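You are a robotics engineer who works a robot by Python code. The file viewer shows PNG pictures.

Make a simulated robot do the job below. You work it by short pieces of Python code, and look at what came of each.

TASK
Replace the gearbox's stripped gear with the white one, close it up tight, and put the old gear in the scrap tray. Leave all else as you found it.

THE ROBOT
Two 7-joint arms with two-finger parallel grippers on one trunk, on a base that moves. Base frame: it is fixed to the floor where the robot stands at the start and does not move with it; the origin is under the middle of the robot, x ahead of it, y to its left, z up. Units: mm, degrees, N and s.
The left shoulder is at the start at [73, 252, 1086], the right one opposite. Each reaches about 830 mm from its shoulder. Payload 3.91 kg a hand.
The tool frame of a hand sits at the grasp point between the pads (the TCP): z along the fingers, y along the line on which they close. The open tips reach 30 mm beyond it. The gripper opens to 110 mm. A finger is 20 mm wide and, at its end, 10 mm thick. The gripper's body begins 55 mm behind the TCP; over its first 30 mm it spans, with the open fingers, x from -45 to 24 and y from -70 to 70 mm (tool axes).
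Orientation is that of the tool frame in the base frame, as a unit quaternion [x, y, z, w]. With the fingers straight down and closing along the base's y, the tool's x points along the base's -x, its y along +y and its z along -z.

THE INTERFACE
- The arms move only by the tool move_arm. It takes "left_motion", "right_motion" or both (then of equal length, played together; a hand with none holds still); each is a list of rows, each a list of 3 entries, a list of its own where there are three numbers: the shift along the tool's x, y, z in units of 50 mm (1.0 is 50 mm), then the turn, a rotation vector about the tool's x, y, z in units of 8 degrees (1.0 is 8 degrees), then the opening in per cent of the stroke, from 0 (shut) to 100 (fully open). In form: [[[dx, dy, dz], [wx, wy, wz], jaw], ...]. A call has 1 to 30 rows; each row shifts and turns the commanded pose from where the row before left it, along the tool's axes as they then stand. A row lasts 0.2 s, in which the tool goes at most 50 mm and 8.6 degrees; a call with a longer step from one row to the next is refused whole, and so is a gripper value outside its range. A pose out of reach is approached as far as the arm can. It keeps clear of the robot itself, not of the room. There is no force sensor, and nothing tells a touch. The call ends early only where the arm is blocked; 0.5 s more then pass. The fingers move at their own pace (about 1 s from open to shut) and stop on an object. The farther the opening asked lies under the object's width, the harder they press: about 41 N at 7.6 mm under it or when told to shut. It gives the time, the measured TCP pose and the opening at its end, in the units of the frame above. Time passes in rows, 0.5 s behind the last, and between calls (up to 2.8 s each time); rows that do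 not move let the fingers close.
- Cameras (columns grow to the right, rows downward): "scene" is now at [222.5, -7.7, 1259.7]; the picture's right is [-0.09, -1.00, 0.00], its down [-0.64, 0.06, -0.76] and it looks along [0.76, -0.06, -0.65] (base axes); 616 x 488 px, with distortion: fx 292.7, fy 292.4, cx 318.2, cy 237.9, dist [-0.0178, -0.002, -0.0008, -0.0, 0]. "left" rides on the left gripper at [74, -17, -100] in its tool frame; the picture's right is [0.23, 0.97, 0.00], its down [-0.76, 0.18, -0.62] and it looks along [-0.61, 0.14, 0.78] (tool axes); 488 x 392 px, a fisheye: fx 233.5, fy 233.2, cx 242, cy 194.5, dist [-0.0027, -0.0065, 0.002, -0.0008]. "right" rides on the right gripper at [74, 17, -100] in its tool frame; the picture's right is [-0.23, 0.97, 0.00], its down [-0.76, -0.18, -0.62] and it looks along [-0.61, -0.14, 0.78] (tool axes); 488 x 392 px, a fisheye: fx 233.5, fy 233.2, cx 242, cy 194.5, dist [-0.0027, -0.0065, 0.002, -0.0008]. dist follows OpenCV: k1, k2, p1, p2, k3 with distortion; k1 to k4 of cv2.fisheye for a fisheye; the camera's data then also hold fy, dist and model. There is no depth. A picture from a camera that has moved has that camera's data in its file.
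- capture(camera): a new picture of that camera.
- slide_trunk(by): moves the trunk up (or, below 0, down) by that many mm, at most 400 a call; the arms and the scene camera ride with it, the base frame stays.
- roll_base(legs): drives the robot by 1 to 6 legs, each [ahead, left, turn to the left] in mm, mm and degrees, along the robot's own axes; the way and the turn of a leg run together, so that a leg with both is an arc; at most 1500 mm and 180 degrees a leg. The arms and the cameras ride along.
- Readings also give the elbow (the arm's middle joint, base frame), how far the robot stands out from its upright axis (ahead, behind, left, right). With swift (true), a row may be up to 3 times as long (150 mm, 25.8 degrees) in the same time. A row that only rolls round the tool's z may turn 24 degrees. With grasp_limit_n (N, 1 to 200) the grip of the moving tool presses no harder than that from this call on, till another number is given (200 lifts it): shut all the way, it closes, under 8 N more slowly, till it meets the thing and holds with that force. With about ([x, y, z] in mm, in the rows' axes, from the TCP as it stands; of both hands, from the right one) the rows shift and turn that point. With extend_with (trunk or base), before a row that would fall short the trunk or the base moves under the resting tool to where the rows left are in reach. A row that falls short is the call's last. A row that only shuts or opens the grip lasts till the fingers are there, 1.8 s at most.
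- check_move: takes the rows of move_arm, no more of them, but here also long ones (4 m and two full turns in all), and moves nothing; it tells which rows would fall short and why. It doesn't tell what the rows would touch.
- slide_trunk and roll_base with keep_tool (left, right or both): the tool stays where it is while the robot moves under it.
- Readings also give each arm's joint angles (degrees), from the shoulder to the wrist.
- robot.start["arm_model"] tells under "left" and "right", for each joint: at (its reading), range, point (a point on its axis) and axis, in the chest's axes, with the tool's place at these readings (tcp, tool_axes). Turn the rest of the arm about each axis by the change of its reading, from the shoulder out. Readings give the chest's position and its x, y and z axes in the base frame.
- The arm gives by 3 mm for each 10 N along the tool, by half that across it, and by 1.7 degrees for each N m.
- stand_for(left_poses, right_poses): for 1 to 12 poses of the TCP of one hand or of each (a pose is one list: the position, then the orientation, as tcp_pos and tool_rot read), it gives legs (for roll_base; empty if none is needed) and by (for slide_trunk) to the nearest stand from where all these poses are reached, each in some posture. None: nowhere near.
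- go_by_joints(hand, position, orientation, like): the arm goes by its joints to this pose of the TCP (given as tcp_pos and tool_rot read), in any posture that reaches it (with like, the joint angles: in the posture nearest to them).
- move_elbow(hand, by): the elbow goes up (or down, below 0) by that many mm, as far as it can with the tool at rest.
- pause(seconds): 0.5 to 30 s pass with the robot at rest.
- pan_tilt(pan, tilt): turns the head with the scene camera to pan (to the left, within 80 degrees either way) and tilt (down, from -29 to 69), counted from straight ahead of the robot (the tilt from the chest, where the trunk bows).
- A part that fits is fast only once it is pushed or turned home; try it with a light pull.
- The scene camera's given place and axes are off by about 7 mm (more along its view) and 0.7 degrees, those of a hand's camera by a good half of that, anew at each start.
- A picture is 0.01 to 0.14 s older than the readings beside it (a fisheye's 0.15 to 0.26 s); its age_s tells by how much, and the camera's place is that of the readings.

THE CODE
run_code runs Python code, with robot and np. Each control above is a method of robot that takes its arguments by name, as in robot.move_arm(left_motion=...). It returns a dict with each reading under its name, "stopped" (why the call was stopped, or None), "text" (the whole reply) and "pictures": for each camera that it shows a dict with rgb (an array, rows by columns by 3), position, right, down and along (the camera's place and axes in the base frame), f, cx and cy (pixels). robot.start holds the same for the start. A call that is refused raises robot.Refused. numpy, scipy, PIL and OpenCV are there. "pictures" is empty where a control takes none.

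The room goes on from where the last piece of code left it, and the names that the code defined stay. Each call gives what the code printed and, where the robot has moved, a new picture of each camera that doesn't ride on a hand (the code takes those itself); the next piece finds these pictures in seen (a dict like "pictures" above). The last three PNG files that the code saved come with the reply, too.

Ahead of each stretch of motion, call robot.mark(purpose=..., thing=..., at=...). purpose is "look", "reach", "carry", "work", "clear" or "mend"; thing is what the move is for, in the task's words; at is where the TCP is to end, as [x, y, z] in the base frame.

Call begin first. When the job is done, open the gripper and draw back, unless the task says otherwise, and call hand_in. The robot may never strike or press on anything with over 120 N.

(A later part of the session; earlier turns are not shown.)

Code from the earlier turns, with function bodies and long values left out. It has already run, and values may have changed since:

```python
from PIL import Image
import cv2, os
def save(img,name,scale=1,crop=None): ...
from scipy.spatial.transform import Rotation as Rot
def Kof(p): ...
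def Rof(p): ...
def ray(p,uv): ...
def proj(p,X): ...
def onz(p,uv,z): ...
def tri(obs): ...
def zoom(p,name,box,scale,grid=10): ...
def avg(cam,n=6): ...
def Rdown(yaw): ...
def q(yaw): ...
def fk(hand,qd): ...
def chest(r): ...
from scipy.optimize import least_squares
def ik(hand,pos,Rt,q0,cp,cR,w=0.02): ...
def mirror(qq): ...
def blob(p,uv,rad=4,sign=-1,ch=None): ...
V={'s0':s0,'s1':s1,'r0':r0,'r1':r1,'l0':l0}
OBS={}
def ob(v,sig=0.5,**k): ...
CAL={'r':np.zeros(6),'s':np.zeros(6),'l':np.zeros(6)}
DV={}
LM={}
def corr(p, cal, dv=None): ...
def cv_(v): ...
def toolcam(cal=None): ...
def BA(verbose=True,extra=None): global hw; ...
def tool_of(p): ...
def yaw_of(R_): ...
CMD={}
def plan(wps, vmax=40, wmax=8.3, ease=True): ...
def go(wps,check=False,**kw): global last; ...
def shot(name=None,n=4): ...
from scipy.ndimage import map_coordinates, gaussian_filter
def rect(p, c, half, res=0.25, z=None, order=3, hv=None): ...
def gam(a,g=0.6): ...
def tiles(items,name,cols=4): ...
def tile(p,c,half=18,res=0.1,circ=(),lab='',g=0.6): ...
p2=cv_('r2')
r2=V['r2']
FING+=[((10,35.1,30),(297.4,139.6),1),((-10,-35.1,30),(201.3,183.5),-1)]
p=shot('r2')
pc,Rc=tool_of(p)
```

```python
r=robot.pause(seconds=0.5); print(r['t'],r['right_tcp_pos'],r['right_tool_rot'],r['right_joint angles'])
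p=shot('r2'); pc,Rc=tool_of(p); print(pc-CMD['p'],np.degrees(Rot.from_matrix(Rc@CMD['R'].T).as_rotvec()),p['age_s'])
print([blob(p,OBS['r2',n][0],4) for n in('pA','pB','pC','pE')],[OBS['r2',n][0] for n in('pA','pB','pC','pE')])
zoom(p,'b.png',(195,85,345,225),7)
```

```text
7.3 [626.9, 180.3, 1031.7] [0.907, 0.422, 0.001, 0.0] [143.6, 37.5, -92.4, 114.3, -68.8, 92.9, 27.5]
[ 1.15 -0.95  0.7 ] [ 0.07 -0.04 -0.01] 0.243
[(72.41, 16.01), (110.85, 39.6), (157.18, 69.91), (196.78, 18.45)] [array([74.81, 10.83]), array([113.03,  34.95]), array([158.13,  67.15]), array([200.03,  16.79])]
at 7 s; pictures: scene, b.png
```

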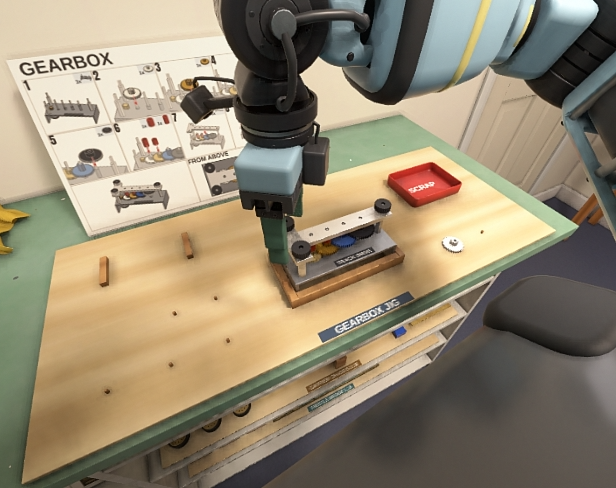

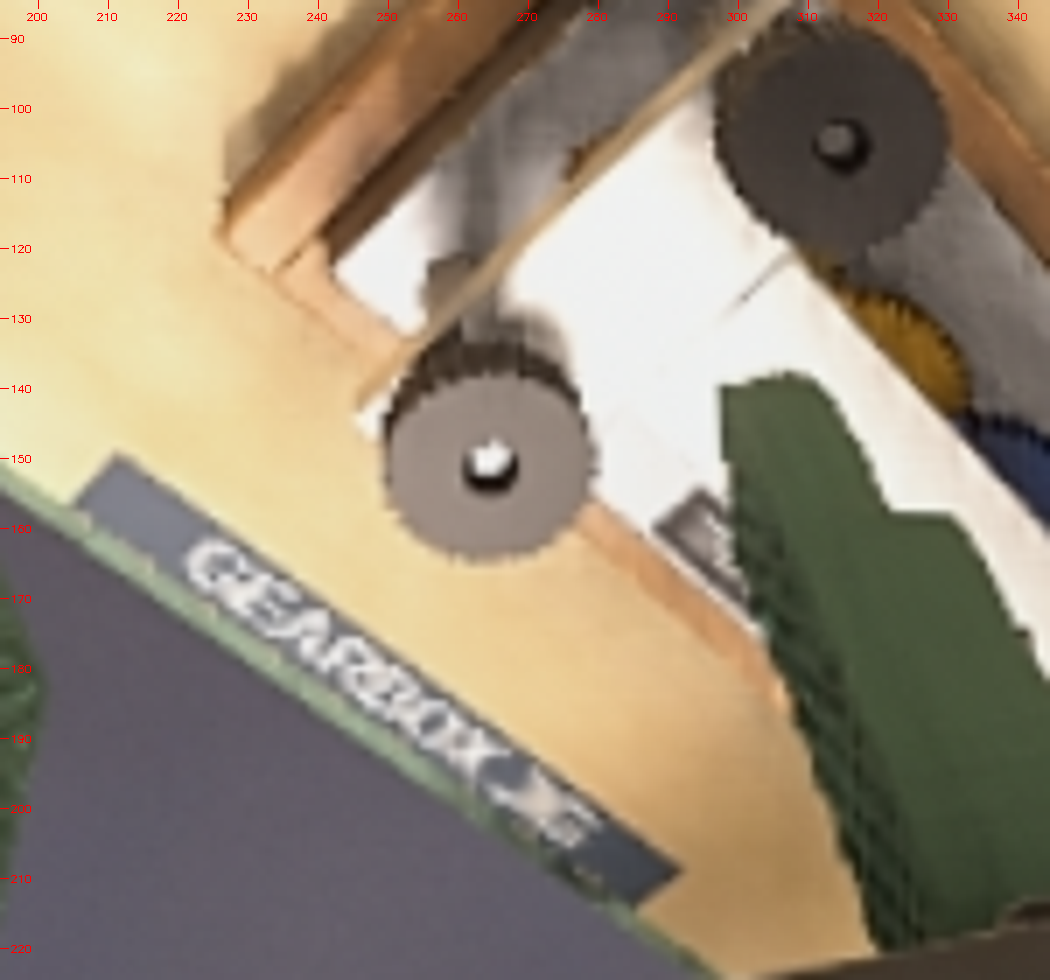

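```python
r2=V['r2']
ob('r2',n1=(264.7,150.9),n2=(315,105.2),Lbl=(211.5,149.1),Lfl=(204.6,156.9),Lbr=(292.3,208.7),Lfr=(284.9,214.2),Tbl=(294.8,153.9),Tfl=(287.7,160.6),
   pA=(72.41, 16.01),pB=(110.85, 39.6),pC=(157.18, 69.91),pE=(196.78, 18.45))
DV['r2']=np.zeros(6)
BA()
def vtool(v): # best estimate of the true tool pose in view v
    p,R_=tool_of(V[v]); d=DV[v]; return p+d[:3],Rot.from_rotvec(np.radians(d[3:])).as_matrix()@R_
tiles([tile(cv_(v),LM[n],circ=(12.5,3.2),lab=v+n) for n in('n1','n2') for v in('r1','r2','s1')],'a.png',3)
```

```text
l0 [ 0.23 -0.04 -0.28  0.01  0.    0.  ] rms 0.11 {}
r0 [ 0.41  0.01 -0.22  0.01 -0.01 -0.05] rms 0.18 {}
r1 [-0.18 -0.39  0.48 -0.03  0.02  0.03] rms 0.18 {}
r2 [ 0.12  0.39 -0.35  0.01 -0.    0.  ] rms 0.17 {}
s0 [-0.49  0.32 -0.01  0.01  0.03  0.03] rms 0.13 {}
s1 [ 0.03 -0.05 -0.01 -0.03 -0.01 -0.02] rms 0.11 {}
fing [ 0.36 -0.02 -0.02  0.24  1.17 -0.05  0.26  0.3  -0.56  0.27  0.75 -0.05] 9.577377385426539
cal r [-2.29  0.19 -6.26  0.1  -0.09  0.03] [0.48 0.51 0.69 0.16 0.13 0.13] s [-2.81  4.51 -7.91 -0.09  0.2  -0.72]
cam in tool [  78.17   15.12 -105.01]
Lbl [553.63 176.78 866.53] [0.57 0.56 1.22]
Lbr [541.11  17.79 865.66] [0.78 0.9  1.41]
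Lfl [538.52 177.7  865.85] [0.59 0.57 1.2 ]
Lfr [525.68  19.4  866.12] [0.8  0.89 1.39]
Tbl [625.6  105.13 905.53] [0.58 0.68 1.23]
Tbr [619.91  36.66 906.06] [0.94 0.97 1.51]
Tfl [613.9  106.27 905.76] [0.58 0.67 1.22]
Tfr [608.3   37.41 905.84] [0.91 0.95 1.48]
h1 [653.44 128.85 952.39] [1.43 0.8  1.59]
h2 [651.41 102.77 952.21] [0.93 0.81 1.38]
h3 [649.09  75.16 952.54] [0.94 0.89 1.37]
h4 [646.53  45.34 952.45] [0.96 0.97 1.37]
n1 [628.26 158.8  965.6 ] [0.46 0.5  0.9 ]
n2 [683.94 154.15 965.53] [0.54 0.58 0.98]
n3 [643.35   5.83 965.72] [1.   1.08 1.34]
pA [618.51 437.12 867.98] [0.93 1.32 1.49]
pB [612.24 362.44 868.37] [0.75 0.95 1.36]
pC [606.55 288.06 868.18] [0.61 0.68 1.29]
pD [685.68 341.25 868.23] [1.56 1.19 1.96]
pE [680.96 281.81 868.07] [0.74 0.73 1.48]
pR [ 566.61 -195.03  868.34] [1.41 1.37 1.75]
at 7 s; pictures: a.png
```

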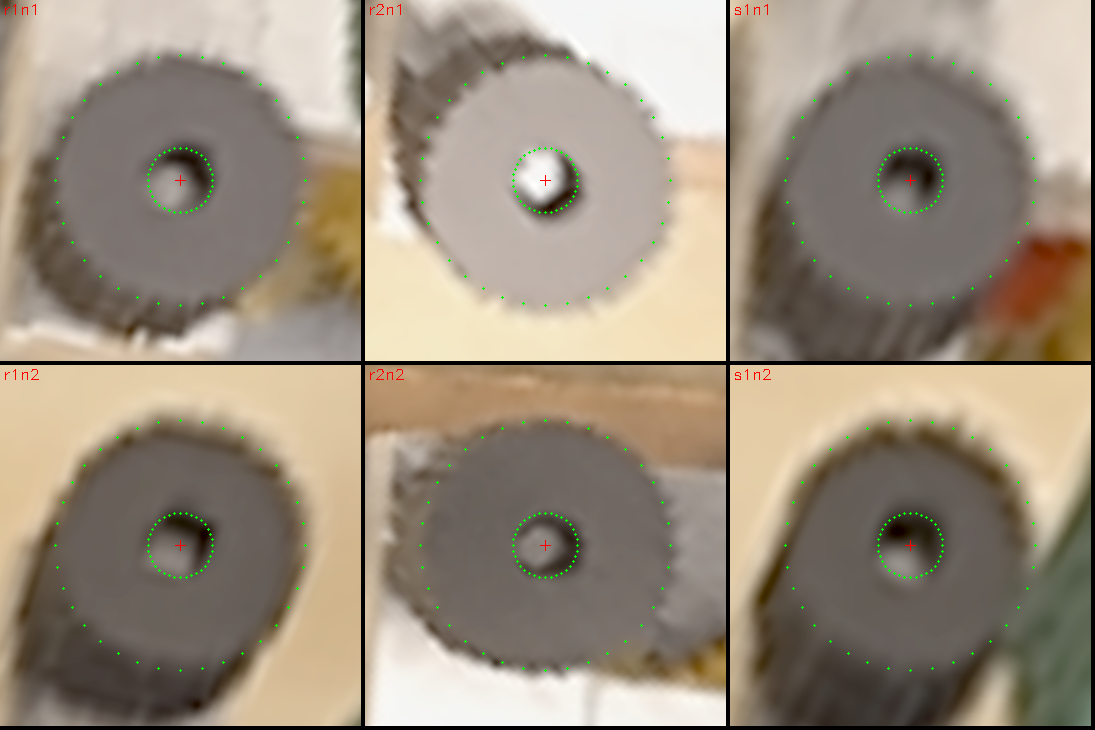

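```python
def settle():
    global last
    last=robot.pause(seconds=0.5)
    c=robot.capture(camera='right')['pictures']['right']; pc,Rc=tool_of(c)
    print('settled: tcp-cmd',np.array(last['right_tcp_pos'])-CMD['p'],'cam-cmd',pc-CMD['p'],'rot',np.degrees(Rot.from_matrix(Rc@CMD['R'].T).as_rotvec()),'grip',last['right_grip_width'],last.get("right joints allow a turn about the tool's z of"))
OFF=np.array([1.1,-0.6,0.4])
N1=LM['n1'].copy()
go([dict(p=[N1[0]-OFF[0],N1[1]-OFF[1],1005],yaw=-268,jaw=42),dict(p=[N1[0]-OFF[0],N1[1]-OFF[1],986],n=3)],swift=True); settle()
p=shot('r3'); save(gam(p['rgb'],0.8),'a.png',2)
tiles([tile(cv_('r3'),LM[n],circ=(12.5,3.2),lab=n) for n in('n1','n2','n3')],'b.png',3)
go([dict(yaw=55)],check=True,swift=True)
```

```text
t 10.0 rows 12 stop None | cmd [627.16 159.4  986.  ] -268 tcp-cmd [ 1.34  0.6  -0.7 ] cam-cmd [-0.34  1.15 -0.18] rot [-0.08 -0.1   0.28] grip 42.0 q [153.2, 38.5, -111.5, 118.1, -67.9, 78.7, 160.7] chz 1095.6
settled: tcp-cmd [ 1.24  0.6  -0.6 ] cam-cmd [-0.47  1.07 -0.08] rot [-0.08 -0.1   0.29] grip 42.0 None
20 every row is in reach
at 11 s; pictures: scene, a.png, b.png
```

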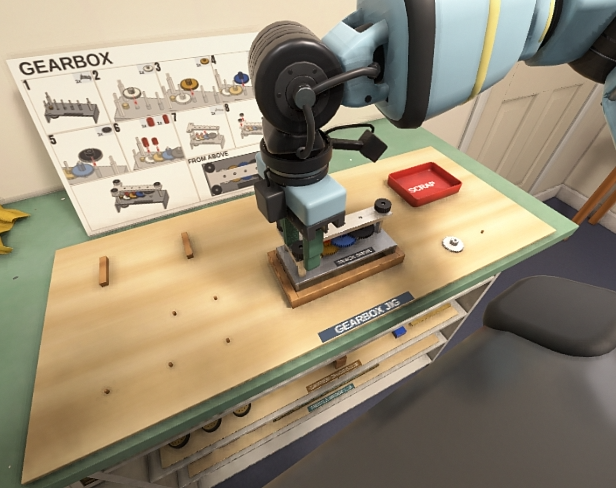

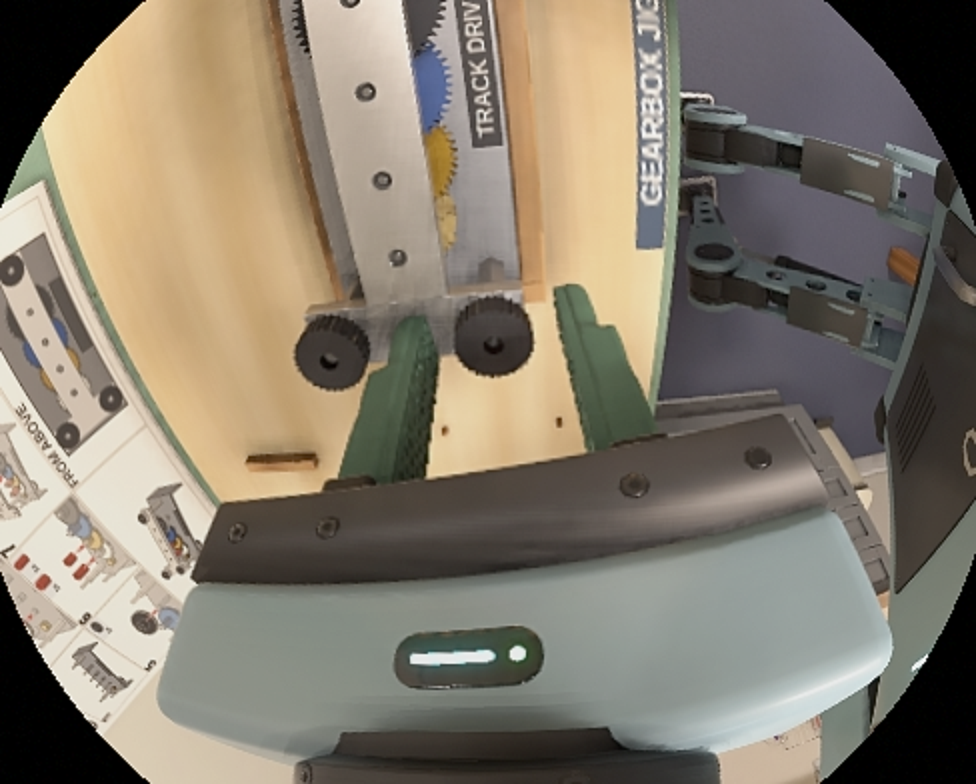

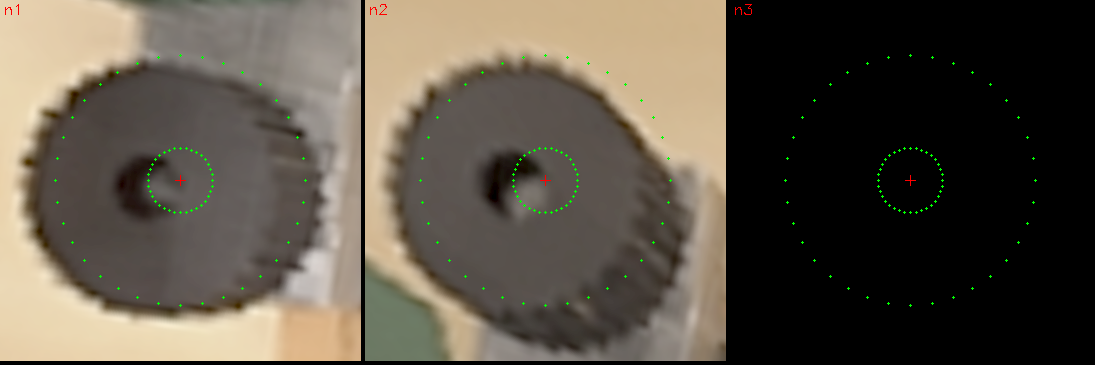

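```python
r3=V['r3']; p3=cv_('r3')
for n in LM: print(n,proj(p3,LM[n]))
zoom(r3,'a.png',(135,115,315,230),7)
zoom(r3,'b.png',(150,0,350,140),6)
```

```text
Lbl [317.26 122.35]
Lbr [310.18 -30.86]
Lfl [330.54 121.43]
Lfr [326.63 -29.1 ]
Tbl [234.16  69.72]
Tbr [223.19 -13.75]
Tfl [249.48  68.4 ]
Tfr [239.36 -15.79]
h1 [196.45 125.14]
h2 [188.36  85.96]
h3 [180.15  42.11]
h4 [172.74  -4.55]
n1 [244.28 168.29]
n2 [161.7  176.73]
n3 [158.17 -66.1 ]
pA [278.49 271.65]
pB [279.   245.61]
pC [278.73 209.4 ]
pD [228.5  242.93]
pE [221.63 213.87]
pR [ 237.1  -154.86]
at 11 s; pictures: a.png, b.png
```

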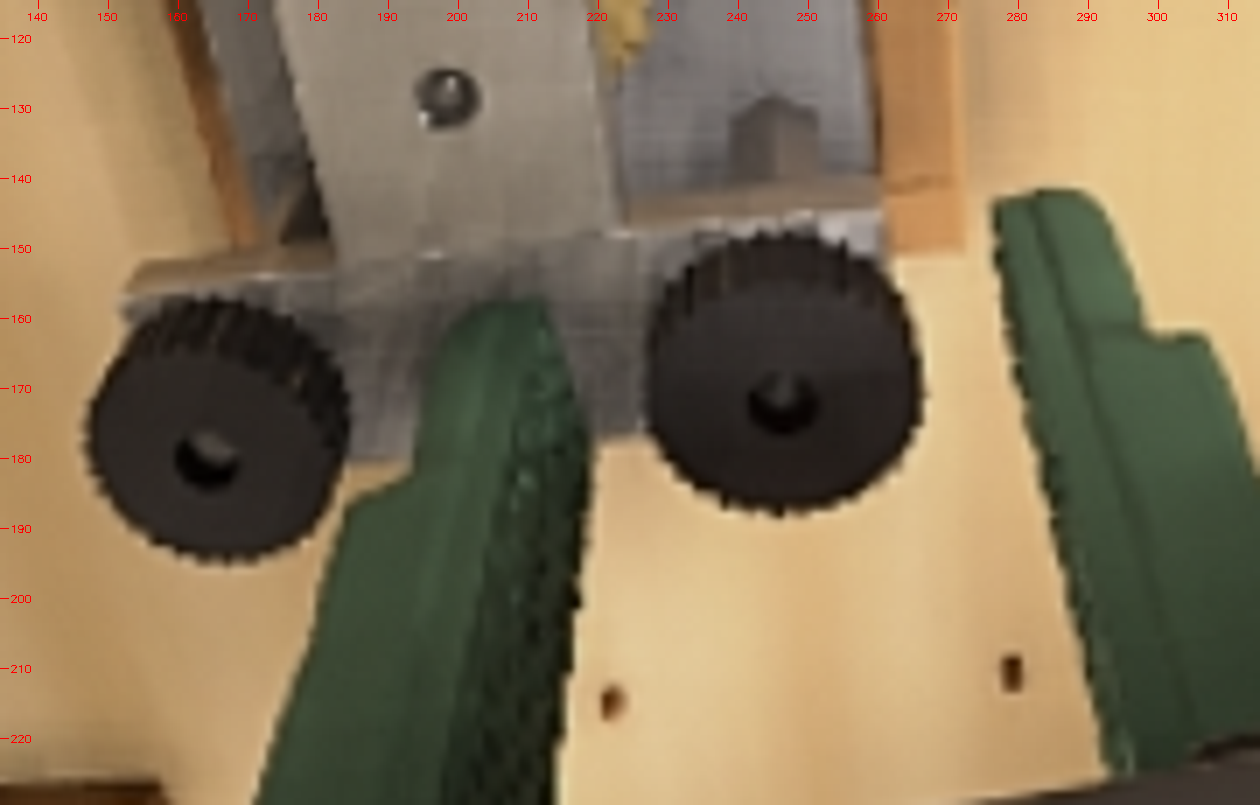

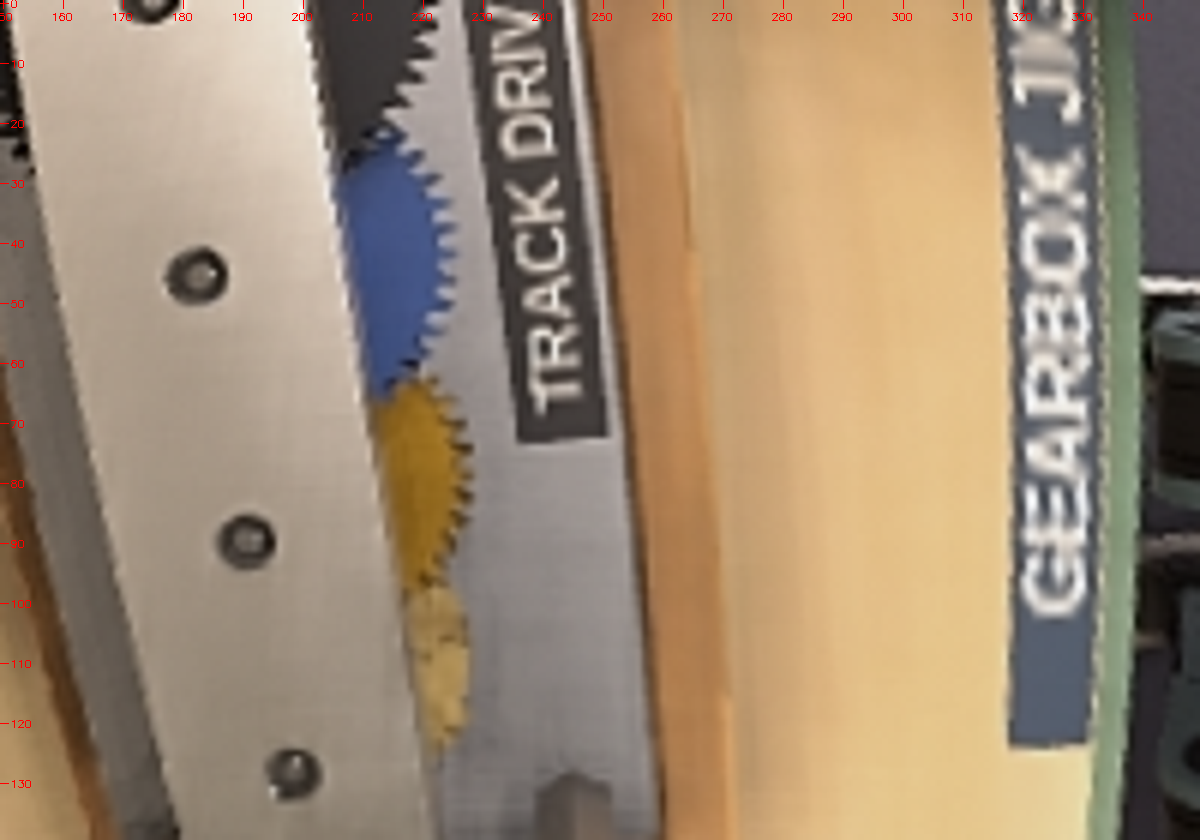

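```python
ob('r3',n1=(246.5,171.7),n2=(164.3,179.9),h1=(198.6,128.4),h2=(190.6,89.8),h3=(182.3,45.5),Lbl=(317.7,123.8),Lfl=(330.7,123.2),Tbl=(235.9,73.5),Tfl=(251,72.1),pC=blob(r3,(279.3,210.7),4),pE=blob(r3,(222,214.7),4))
FING+=[((10,21,30),(276.4,143.5),1),((10,-21,30),(212.3,157.4),1),((-10,-21,30),(219.3,177.5),-1)]
BA()
for v in('r1','r2','r3'):
    p,R_=vtool(v); print(v,p,R_.T@(LM['n1']-p))
print(CMD['p'])
```

```text
l0 [ 0.26 -0.03 -0.27  0.01  0.    0.  ] rms 0.11 {}
r0 [ 0.82  0.54 -0.18  0.   -0.02 -0.04] rms 0.22 {}
r1 [-0.1  -0.05  0.42 -0.02  0.02  0.05] rms 0.15 {}
r2 [-0.35  0.85 -0.36  0.05  0.02 -0.03] rms 0.21 {}
r3 [ 0.36 -1.1   0.04 -0.01  0.02  0.01] rms 0.19 {}
s0 [-0.24  0.73  0.04  0.01  0.01  0.03] rms 0.19 {}
s1 [-0.03 -0.08 -0.02 -0.03  0.01 -0.02] rms 0.11 {}
fing [ 0.34  0.25 -0.11  0.01  1.5  -0.    0.36 -0.04 -0.48  0.5   0.85 -0.38 -0.75  0.45  0.73 -0.63  1.54  1.84] 9.409568552873283
cal r [-2.67  0.22 -6.6   0.07  0.02  0.01] [0.4  0.42 0.66 0.13 0.12 0.13] s [-3.68  4.59 -7.67 -0.03  0.2  -0.77]
cam in tool [  78.44   14.79 -105.29]
Lbl [553.64 177.32 867.45] [0.47 0.51 1.05]
Lbr [541.37  18.98 866.84] [0.73 0.88 1.27]
Lfl [538.65 178.32 866.81] [0.5  0.52 1.04]
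Lfr [525.99  20.57 867.28] [0.75 0.88 1.25]
Tbl [625.29 106.67 907.29] [0.44 0.56 1.05]
Tbr [619.92  37.89 907.12] [0.91 0.94 1.4 ]
Tfl [613.71 107.71 907.4 ] [0.44 0.55 1.04]
Tfr [608.35  38.63 906.88] [0.88 0.93 1.38]
h1 [652.98 129.9  953.49] [0.55 0.58 1.11]
h2 [650.96 104.05 953.51] [0.51 0.56 1.01]
h3 [648.76  76.37 953.62] [0.55 0.63 1.09]
h4 [646.35  46.63 953.45] [0.94 0.94 1.25]
n1 [627.86 159.73 966.73] [0.36 0.44 0.74]
n2 [683.3  155.21 966.65] [0.45 0.5  0.77]
n3 [643.26   7.22 966.61] [0.98 1.05 1.21]
pA [618.05 437.   869.18] [0.9  1.28 1.39]
pB [611.86 362.58 869.58] [0.72 0.91 1.26]
pC [606.28 288.44 869.35] [0.54 0.65 1.14]
pD [684.82 341.43 869.78] [1.53 1.16 1.86]
pE [680.69 282.28 869.03] [0.65 0.71 1.29]
pR [ 567.27 -193.96  868.85] [1.38 1.39 1.61]
r1 [ 617.39  223.65 1046.66] [-10.14 -63.84  80.04]
r2 [ 626.8   177.91 1032.35] [-13.36  12.57  65.58]
r3 [627.05 159.37 985.96] [-0.36 -0.8  19.23]
[627.16 159.4  986.  ]
at 11 s; pictures: none, as the robot has not moved
```

```python
VC={'r1':None,'r2':np.array([626,178,1032.]),'r3':CMD['p'].copy()}
robot.mark(purpose='work',thing='thumb nut',at=[628,160,987])
c1=np.array([LM['n1'][0],LM['n1'][1],986.3])
go([dict(p=c1,n=1,jaw=30),dict(jaw=0,n=1),dict(n=2)])
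go([dict(yaw=-248,n=3,ease=False),dict(yaw=52,p=c1+[0,0,1.0],w=22,ease=False)],swift=True); settle()
p=shot('r4'); VC['r4']=CMD['p'].copy(); save(gam(p['rgb'],0.8),'a.png',2)
zoom(gam(p['rgb']),'b.png',(190,115,310,215),9)
s=avg('scene'); zoom(s,'c.png',(260,185,415,315),7)
```

```text
t 11.9 rows 4 stop None | cmd [627.86 159.73 986.3 ] -268 tcp-cmd [ 0.54  0.27 -0.8 ] cam-cmd [-1.14  0.74 -0.27] rot [-0.07 -0.1   0.28] grip 24.3 q [153.2, 38.6, -111.5, 118.1, -67.9, 78.7, 160.6] chz 1095.6
t 16.0 rows 17 stop None | cmd [627.86 159.73 987.3 ] 52 tcp-cmd [ 0.84 -0.03 -0.6 ] cam-cmd [-0.72  0.58  0.61] rot [0.08 0.15 0.42] grip 24.3 q [130.0, 41.1, -84.3, 117.7, -78.1, 97.1, -154.3] chz 1097.1
settled: tcp-cmd [ 0.84 -0.03 -0.6 ] cam-cmd [-0.74  0.61  0.62] rot [0.08 0.15 0.44] grip 24.3 None
at 16 s; pictures: scene, a.png, b.png, c.png
```

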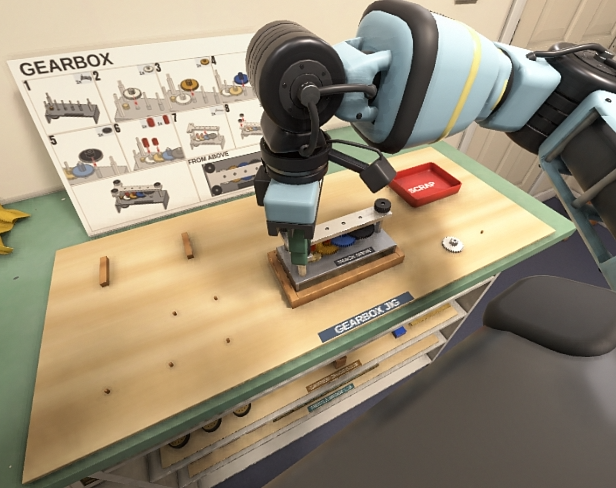

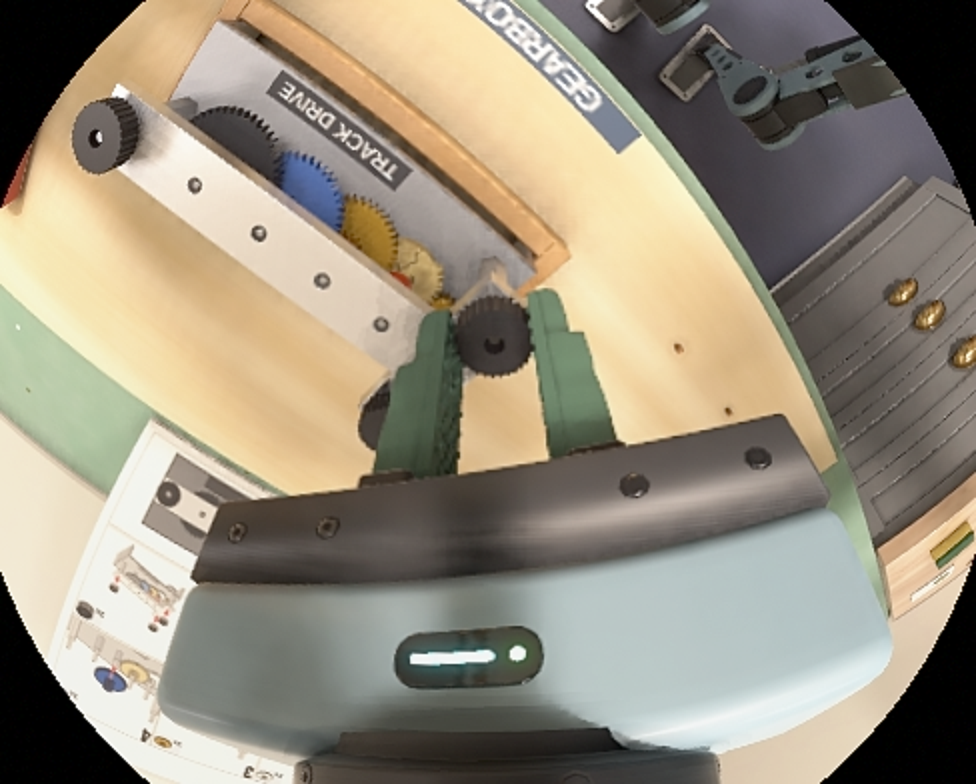

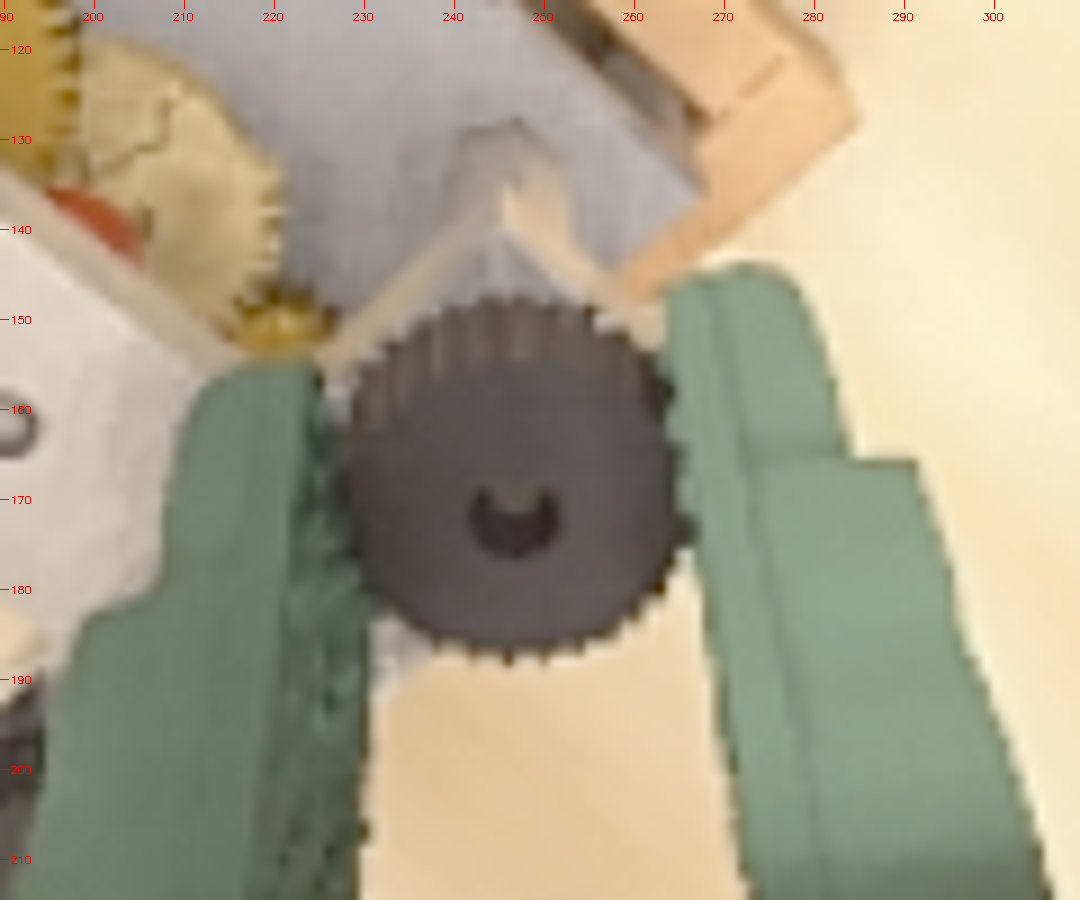

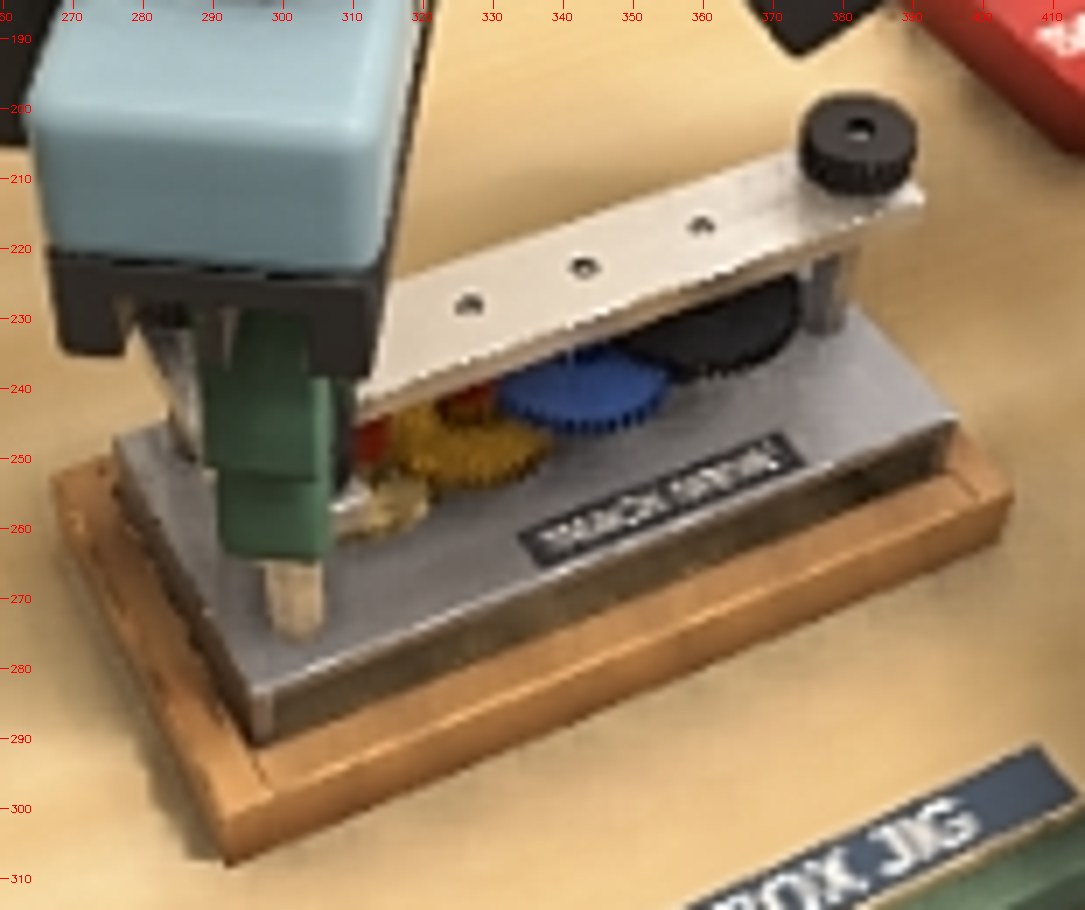

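```python
ANG=np.degrees(np.arctan2(LM['h1'][0]-LM['h4'][0],LM['h1'][1]-LM['h4'][1])); print('board angle',-ANG)
PATCH={}  # name: (refview, half)
def addpatch(n,v,X,half):
    LM[n]=np.array(X,float); PATCH[n]=(v,half); OBS[v,n]=(proj(cv_(v),X),0.2)
cT=lambda s:(1-s)*(LM['Tbl']+LM['Tfl'])/2+s*(LM['Tbr']+LM['Tfr'])/2
cL=lambda s:(1-s)*(LM['Lbl']+LM['Lfl'])/2+s*(LM['Lbr']+LM['Lfr'])/2
r4=V['r4']; p4=cv_('r4')
for i,s in enumerate((0.08,0.36,0.64,0.92)): addpatch('T%d'%i,'r4',cT(s),7.5)
for i,s in enumerate((0.02,0.22,0.4,0.58,0.76)): addpatch('L%d'%i,'r1',cL(s)+[2.5,0,0],8.5)
def bp(a,res,s1=0.6,s2=4):
    g=np.log(a.astype(np.float32).mean(2)+25); return gaussian_filter(g,s1/res)-gaussian_filter(g,s2/res)
def inview(p,uv,m=6): 
    h,w=p['rgb'].shape[:2]; ok=m<uv[0]<w-m and m<uv[1]<h-m
    if p['model']=='fisheye': ok=ok and np.hypot(uv[0]-242,uv[1]-194.5)<245 and uv[1]<(262-(uv[0]-100)*0.19)
    return ok
def matchpatch(p,n,srch=5,res=0.25):
    v,half=PATCH[n]; pr=cv_(v); X=onz(pr,OBS[v,n][0],LM[n][2])
    if not inview(p,proj(p,X)): return None,0
    a=bp(rect(pr,X,half+6,res),res); m=int(6/res); a=a[m:-m,m:-m]
    b=bp(rect(p,LM[n],half+srch+6,res),res)[m:-m,m:-m]
    c=cv2.matchTemplate(b,a,cv2.TM_CCOEFF_NORMED); i,j=np.unravel_index(c.argmax(),c.shape)
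    if i in(0,c.shape[0]-1) or j in(0,c.shape[1]-1): return None,0
    di=0.5*(c[i-1,j]-c[i+1,j])/(c[i-1,j]-2*c[i,j]+c[i+1,j]); dj=0.5*(c[i,j-1]-c[i,j+1])/(c[i,j-1]-2*c[i,j]+c[i,j+1]); k=c.shape[0]//2
    return proj(p,LM[n]+[-(i+di-k)*res,-(j+dj-k)*res,0]),c.max()
PINS=['pA','pB','pC','pD','pE','pR']
def autoobs(v,thr=0.8,pins=True,quiet=False):
    p=cv_(v); out={}
    for n in PATCH:
        if PATCH[n][0]==v or n in DEAD: continue
        uv,c=matchpatch(p,n)
        if uv is not None and c>thr: OBS[v,n]=(uv,0.25 if n[0] in 'TL' else 0.5); out[n]=round(float(c),2)
    if pins:
      for n in PINS:
        if n in DEAD or (v,n) in OBS: continue
        uv=proj(p,LM[n])
        if not inview(p,uv,8): continue
        x,y=np.round(uv).astype(int); w=p['rgb'][y-6:y+7,x-6:x+7].astype(float); ring=np.r_[w[0],w[-1],w[:,0],w[:,-1]]
        if ring.mean(1).std()<14 and ring[:,0].mean()>ring[:,2].mean()+25 and ring.mean()-w.mean(2).min()>35:
            b=blob(p,uv,4)
            if np.linalg.norm(np.array(b)-uv)<3.5: OBS[v,n]=(np.array(b),0.5); out[n]='b'
    if not quiet: print(v,out)
DEAD=set()
for n in('h1','h2','h3'): PATCH[n]=('r3',4.5)
zoom(r4,'a.png',(25,30,225,180),6)
for v in('r1','r2','r3','r4','s1'): autoobs(v)
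```

```text
board angle -4.549878146973973
r1 {'T0': 0.88, 'T1': 0.89, 'T2': 0.88, 'T3': 0.88, 'h2': 0.82, 'h3': 0.83}
r2 {'L0': 0.98, 'L1': 0.88, 'L2': 0.93, 'L3': 0.9, 'L4': 0.84}
r3 {'T0': 0.94, 'T1': 0.95, 'T2': 0.95, 'L0': 0.98, 'L1': 0.95, 'L2': 0.97, 'L3': 0.98}
r4 {'L0': 0.98, 'L1': 0.97, 'L2': 0.98, 'h1': 0.93, 'h2': 0.97, 'h3': 0.93, 'pC': 'b'}
s1 {'T0': 0.86, 'T1': 0.88, 'T2': 0.85, 'T3': 0.88, 'L0': 0.98, 'L1': 0.97, 'L2': 0.97, 'L3': 0.97, 'L4': 0.96, 'h1': 0.91, 'h2': 0.9, 'h3': 0.88}
at 16 s; pictures: a.png
```

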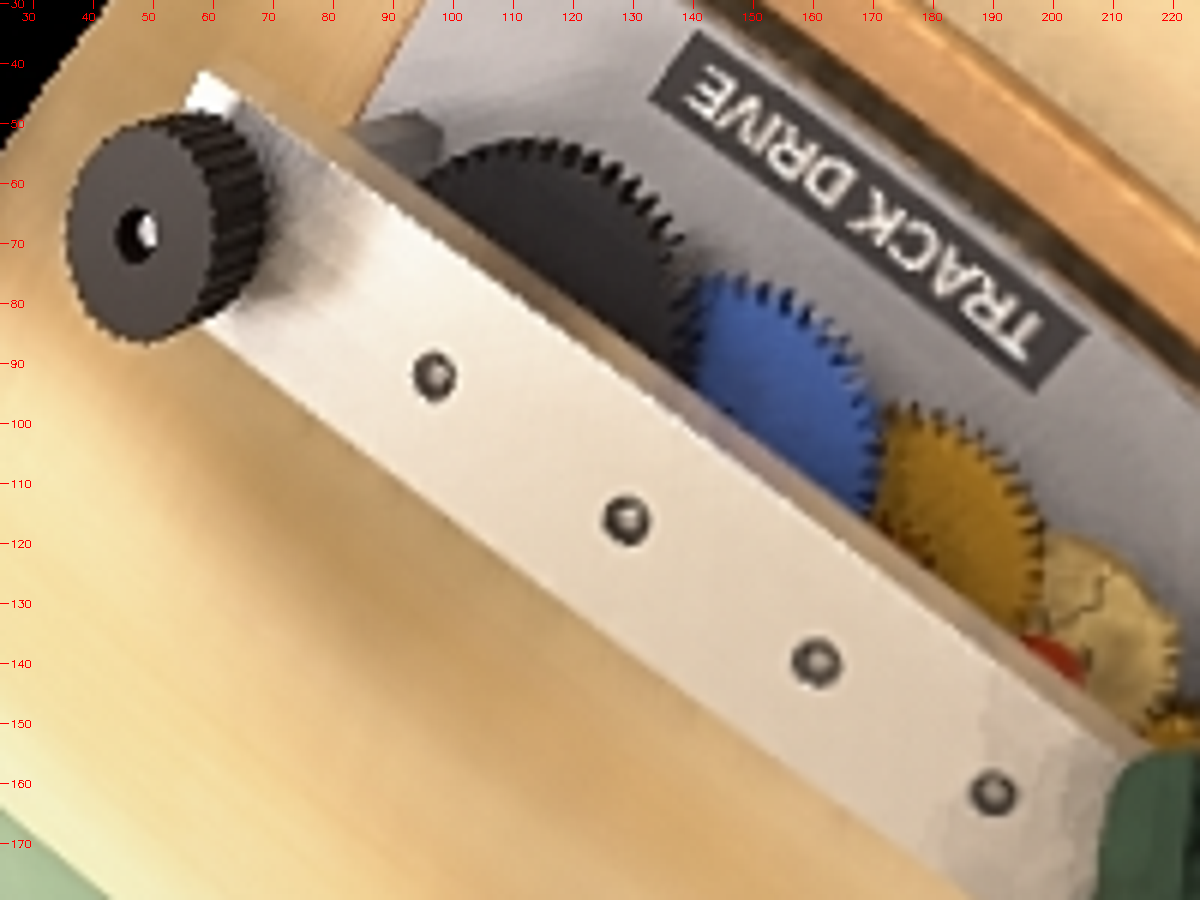

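```python
ob('r4',n3=(47.2,68.8),h4=(97,92.3),h3=(129,116.1),h2=(160.6,139.8),h1=(190.1,161.7),Tfr=(140.7,34.2),Tbr=(132.3,45.6),Tfl=(206.3,84.7),Tbl=(197.4,95.3))
ob('r3',h1=(198.6,128.4),h2=(190.6,89.8),h3=(182.3,45.5))
ob('r1',h2=(146,181.3),h3=(125.8,184.7)); ob('s1',h1=(310.7,233.9),h2=(326.7,228.5),h3=(343.1,222.8))
from scipy.sparse import lil_matrix
COFF=np.zeros(3)
def fproj(p,X):
    X=np.array(X,float).reshape(-1,3); c=(X-p['position'])@np.array([p['right'],p['down'],p['along']]).T; k=p['dist']
    if p['model']=='fisheye':
        r=np.hypot(c[:,0],c[:,1]); th=np.arctan2(r,c[:,2]); td=th*(1+k[0]*th**2+k[1]*th**4+k[2]*th**6+k[3]*th**8)
        return np.c_[p['f']*td*c[:,0]/r+p['cx'],p['fy']*td*c[:,1]/r+p['cy']]
    return proj(p,X).reshape(-1,2)
def BA(show=None,verbose=True):
    global hw,COFF
    names=sorted({n for v,n in OBS}); names=[n for n in names if sum(1 for v,m in OBS if m==n)>1]
    for n in names:
        if n not in LM: LM[n]=tri([(cv_(v),OBS[v,m][0]) for v,m in OBS if m==n])[0]
    vs=sorted({v for v,n in OBS if n in names}); NG=22
    x0=np.r_[CAL['r'],CAL['s'],CAL['l'],9.5,COFF,np.concatenate([DV.get(v,np.zeros(6)) for v in vs]),np.concatenate([LM[n] for n in names])]
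    idx={v:[i for i,n in enumerate(names) if (v,n) in OBS] for v in vs}
    UV={v:np.array([OBS[v,names[i]][0] for i in idx[v]]) for v in vs}; SG={v:np.array([OBS[v,names[i]][1] for i in idx[v]])[:,None] for v in vs}
    TP={v:tool_of(V[v])[0] for v in vs}; o=NG+6*len(vs); co={'r':0,'s':6,'l':12}
    def f(x,rep=False,S=None):
        lm=x[o:].reshape(-1,3); res=[]; deps=[]
        def add(r_,d): res.append(np.ravel(r_)); deps.append(d)
        add(np.r_[x[:6]/[4,4,4,.45,.45,.45],x[6:12]/[5,5,8,.7,.7,.7],x[12:18]/[4,4,4,.45,.45,.45],(x[18]-10),x[19:22]/1.0],range(NG))
        for k,v in enumerate(vs):
            dv=x[NG+6*k:NG+6*k+6]; dk=list(range(NG+6*k,NG+6*k+6)); c=co[v[0]]
            p=corr(V[v],x[c:c+6],dv); s=1.3 if v[1:]=='0' else 0.9
            add(dv/[s,s,s,.12,.12,.12],dk)
            if VC.get(v) is not None: add((TP[v]+dv[:3]-VC[v]-x[19:22])/0.45,dk+[19,20,21])
            e=fproj(p,lm[idx[v]])-UV[v]; w=e/SG[v]
            if S is None: add(w,None)
            else:
                for j,i in enumerate(idx[v]): add(w[j],dk+list(range(c,c+6))+[o+3*i,o+3*i+1,o+3*i+2])
            if rep: print(v,dv,'' if VC.get(v) is None else TP[v]+dv[:3]-VC[v],'rms',np.sqrt((e**2).mean()).round(2),{names[i]:tuple(a.round(1)) for i,a in zip(idx[v],e) if np.abs(a).max()>0.8})
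        e=fproj(toolcam(x[:6]),[(np.sign(P[0])*x[18],P[1],P[2]) for P,uv,s in FING])-[uv for P,uv,s in FING]; add(e/1.0,list(range(6))+[18])
        if rep: print('fing',e.ravel().round(1),x[18])
        if S is not None: return res,deps
        return np.concatenate(res)
    res,deps=f(x0,S=1); Sp=lil_matrix((sum(len(a) for a in res),len(x0)),dtype=int); i=0
    for a,d in zip(res,deps):
        for j in d: Sp[i:i+len(a),j]=1
        i+=len(a)
    from scipy.optimize._numdiff import approx_derivative,group_columns
    g=group_columns(Sp.tocsr()); x=x0.copy()
    for it in range(7):
        r_=f(x); J=approx_derivative(f,x,method='2-point',abs_step=1e-4,f0=r_,sparsity=(Sp.tocsr(),g)).toarray()
        w=1/np.sqrt(1+(r_/2)**2); H=J.T@(J*w[:,None]); dx=-np.linalg.solve(H,J.T@(w*r_)); x+=dx
        if np.abs(dx).max()<0.01: break
    sd=np.sqrt(np.diag(np.linalg.inv(H)))
    CAL.update(r=x[:6],s=x[6:12],l=x[12:18]); hw=x[18]; COFF=x[19:22]
    for k,v in enumerate(vs): DV[v]=x[NG+6*k:NG+6*k+6]
    for i,n in enumerate(names): LM[n]=x[o+3*i:o+3*i+3]
    if verbose:
        f(x,True); print('cal r',CAL['r'],sd[:6],'COFF',COFF,'cam in tool',toolcam()['position'])
    for i,n in enumerate(names):
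        if show is None or n in show: print(n,LM[n],sd[o+3*i:o+3*i+3])
VC['r4']=None
BA()
p,R_=vtool('r4'); print('hand r4',p,p-CMD['p'])
for z in (966.7,967.7,968.7): print(onz(cv_('r4'),(246.8,171.9),z))
```

```text
l0 [ 0.44 -0.03 -0.43  0.01  0.    0.01]  rms 0.11 {}
r0 [ 0.94  0.79 -0.22  0.01 -0.02 -0.04]  rms 0.19 {}
r1 [-0.46  0.12  0.84 -0.    0.05  0.07]  rms 0.29 {'T2': (1.8, -0.2)}
r2 [-0.82  1.21 -0.37  0.04 -0.01 -0.02] [0.34 0.26 0.33] rms 0.15 {}
r3 [ 0.47 -1.06  0.45  0.03  0.08 -0.  ] [0.   0.01 0.38] rms 0.14 {}
r4 [ 0.25 -0.94 -0.84 -0.04 -0.07 -0.01]  rms 0.16 {}
s0 [-0.16  0.89 -0.1   0.01  0.01  0.02]  rms 0.2 {}
s1 [-0.19 -0.22  0.01 -0.03  0.   -0.  ]  rms 0.14 {}
fing [ 0.   0.3 -0.4  0.1  1.3 -0.   0.2 -0.  -0.8  0.6  0.7 -0.4 -1.   0.5  0.5 -0.6  1.3  1.9] 9.439350975632097
cal r [-2.5  -0.07 -6.8  -0.03  0.02 -0.01] [0.41 0.4  0.7  0.11 0.13 0.15] COFF [0.15 0.12 0.32] cam in tool [  78.75   15.04 -105.28]
L0 [548.04 175.06 868.21] [0.52 0.51 1.01]
L1 [545.6  143.66 868.42] [0.53 0.51 1.01]
L2 [543.37 115.23 868.39] [0.55 0.53 1.02]
L3 [541.17  86.82 868.33] [0.59 0.59 1.05]
L4 [539.01  58.39 868.08] [0.64 0.75 1.17]
Lbl [553.48 177.46 868.09] [0.57 0.56 1.07]
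Lbr [541.27  19.2  867.55] [0.8  0.9  1.26]
Lfl [538.49 178.45 867.46] [0.59 0.58 1.07]
Lfr [525.9   20.77 867.98] [0.81 0.9  1.25]
T0 [618.8  100.91 908.01] [0.5  0.51 0.97]
T1 [617.32  81.8  907.87] [0.53 0.54 0.99]
T2 [615.49  62.83 909.62] [0.56 0.6  1.06]
T3 [614.29  43.51 908.09] [0.64 0.74 1.25]
Tbl [625.09 107.06 907.92] [0.53 0.54 1.02]
Tbr [619.69  37.91 907.79] [0.77 0.82 1.35]
Tfl [613.55 107.94 907.94] [0.52 0.53 1.02]
Tfr [608.15  38.85 907.58] [0.74 0.8  1.31]
h1 [652.82 129.74 954.11] [0.63 0.56 1.07]
h2 [650.87 104.   953.9 ] [0.6  0.54 0.99]
h3 [648.62  76.39 954.01] [0.63 0.6  1.04]
h4 [646.21  46.95 954.09] [0.87 0.82 1.24]
n1 [627.73 159.92 967.06] [0.48 0.49 0.8 ]
n2 [683.21 155.39 967.01] [0.57 0.55 0.81]
n3 [643.41   7.22 967.29] [0.93 1.02 1.19]
pA [617.69 436.94 869.7 ] [1.07 1.36 1.38]
pB [611.55 362.55 870.17] [0.86 1.   1.26]
pC [605.96 288.48 869.98] [0.65 0.74 1.13]
pD [684.57 341.46 870.41] [1.6  1.24 1.85]
pE [680.34 282.35 869.85] [0.76 0.78 1.24]
pR [ 567.32 -193.56  869.67] [1.47 1.5  1.59]
hand r4 [627.37 159.4  987.08] [-0.49 -0.33 -0.22]
[628.56 160.26 966.7 ]
[628.07 159.83 967.7 ]
[627.59 159.4  968.7 ]
at 16 s; pictures: none, as the robot has not moved
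```

```python
del OBS['r1','T2']
def pnp(v,prior_cmd=None,quiet=False):
    ns=[n for (w,n) in OBS if w==v and n in LM]
    X=np.array([LM[n] for n in ns]); UV=np.array([OBS[v,n][0] for n in ns]); SG=np.array([OBS[v,n][1] for n in ns])[:,None]; tp=tool_of(V[v])[0]
    def f(d):
        r_=[d/[.9,.9,.9,.12,.12,.12]]
        if len(ns): r_.append(((fproj(corr(V[v],CAL[v[0]],d),X)-UV)/SG).ravel())
        if prior_cmd is not None: r_.append((tp+d[:3]-prior_cmd-COFF)/0.45)
        return np.concatenate(r_)
    s=least_squares(f,np.zeros(6),loss='soft_l1',f_scale=2); DV[v]=s.x; sd=np.sqrt(np.diag(np.linalg.inv(s.jac.T@s.jac)))
    e=(fproj(cv_(v),X)-UV) if len(ns) else np.zeros((1,2))
    if not quiet: print(v,'n',len(ns),'true',tp+s.x[:3],'true-cmd',tp+s.x[:3]-CMD['p'],'sd',sd[:3],'rot',s.x[3:],'rms',np.sqrt((e**2).mean()).round(2),{n:tuple(a.round(1)) for n,a in zip(ns,e) if np.abs(a).max()>0.9})
NV=[4]
def look(free=False):
    NV[0]+=1; v='r%d'%NV[0]; shot(v); DV[v]=np.zeros(6); VC[v]=CMD['p'].copy() if free else None
    autoobs(v,quiet=True); pnp(v,VC[v],True); autoobs(v); pnp(v,VC[v]); return v
BA(show=['n1'],verbose=False); pnp('r4')
go([dict(p=CMD['p']+[0,0,2.5],n=2)]); settle(); v=look()
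zoom(gam(V[v]['rgb']),'b.png',(190,115,310,215),7)
```

```text
n1 [627.74 159.89 967.07] [0.48 0.49 0.8 ]
r4 n 17 true [627.37 159.41 987.01] true-cmd [-0.49 -0.32 -0.29] sd [0.23 0.16 0.25] rot [-0.03 -0.07 -0.02] rms 0.17 {}
t 17.1 rows 2 stop None | cmd [627.86 159.73 989.8 ] 52 tcp-cmd [ 1.34 -0.23 -2.6 ] cam-cmd [ 1.24 -0.33 -2.08] rot [0.13 0.38 0.22] grip 24.3 q [130.0, 41.1, -84.2, 117.5, -77.8, 97.2, -154.3] chz 1097.0
settled: tcp-cmd [ 1.34  0.17 -1.2 ] cam-cmd [ 1.32 -0.34 -2.  ] rot [0.14 0.41 0.2 ] grip 24.3 None
r5 {'T0': 0.99, 'T1': 0.99, 'T2': 0.98, 'T3': 0.99, 'L0': 0.99, 'L1': 0.97, 'L2': 0.98, 'h1': 0.93, 'h2': 0.94, 'h3': 0.96}
r5 n 12 true [627.81 159.24 986.93] true-cmd [-0.05 -0.49 -2.87] sd [0.24 0.17 0.28] rot [ 0.03 -0.06 -0.  ] rms 0.2 {}
at 18 s; pictures: scene, b.png
```

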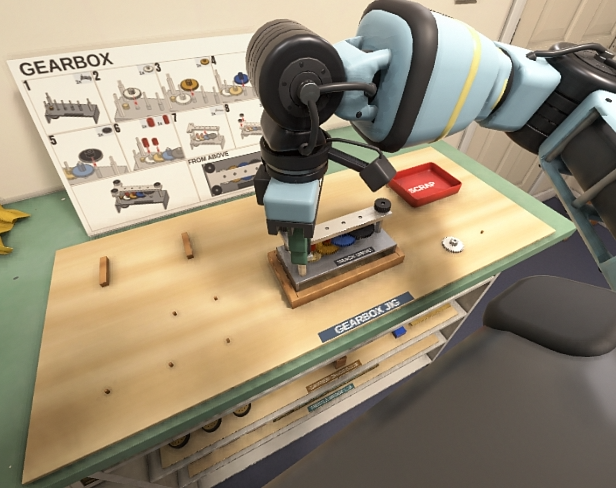

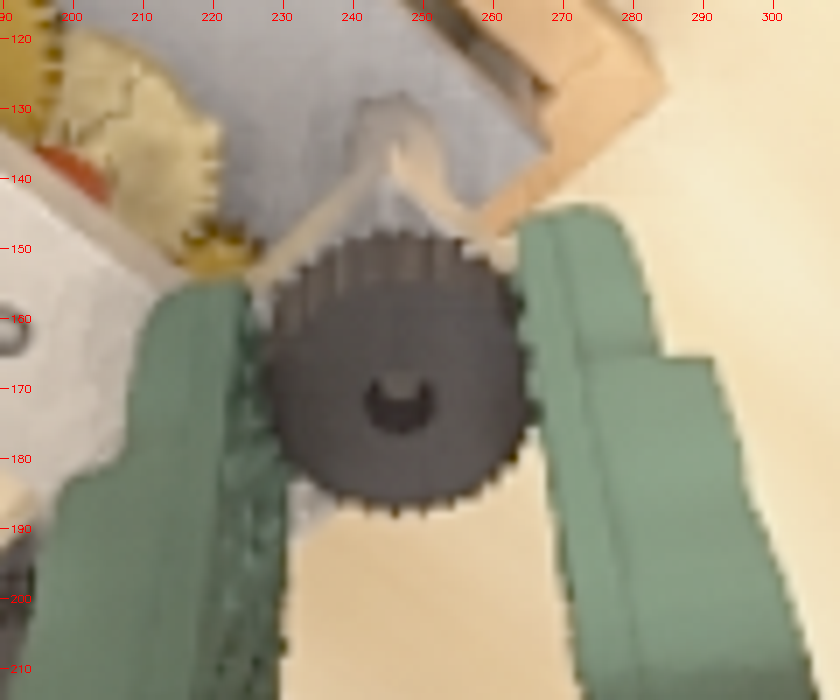

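```python
def unstroke(c,z0,y0,y1,rise=1.0,pull=2.0,rewind=True):
    P=lambda z:[c[0],c[1],z]
    if rewind:
        go([dict(p=P(z0),jaw=34,n=1),dict(n=1),dict(yaw=y0,w=23.5,ease=False),dict(jaw=0,n=1)],swift=True)
    go([dict(yaw=y1,p=P(z0+rise+pull),w=23.5,ease=False)],swift=True); settle(); return look()
v=unstroke(c1,986.8,-270,60)
zoom(gam(V[v]['rgb']),'b.png',(190,115,310,215),7)
```

```text
t 21.3 rows 17 stop None | cmd [627.86 159.73 986.8 ] -270 tcp-cmd [-0.16  0.27 -0.4 ] cam-cmd [-0.28  0.45  1.24] rot [ 0.07 -0.18 -0.14] grip 24.4 q [153.6, 38.5, -111.6, 118.0, -67.7, 78.7, 163.0] chz 1096.0
t 24.8 rows 15 stop None | cmd [627.86 159.73 989.8 ] 60 tcp-cmd [0.94 0.67 1.1 ] cam-cmd [ 1.3   1.44 -0.5 ] rot [-0.05 -0.05  0.01] grip 24.4 q [128.9, 40.8, -83.1, 117.6, -78.5, 98.0, -161.6] chz 1098.2
settled: tcp-cmd [1.14 0.67 1.2 ] cam-cmd [ 1.45  1.48 -0.45] rot [-0.03  0.02  0.04] grip 24.4 None
r6 {'T0': 0.98, 'T1': 0.99, 'T2': 0.99, 'T3': 0.99, 'L0': 0.99, 'L1': 0.97, 'L2': 0.98, 'h1': 0.95, 'h2': 0.96, 'h3': 0.98}
r6 n 11 true [627.72 159.92 989.29] true-cmd [-0.14  0.19 -0.51] sd [0.24 0.17 0.3 ] rot [ 0.04 -0.03 -0.11] rms 0.17 {}
at 25 s; pictures: scene, b.png
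```

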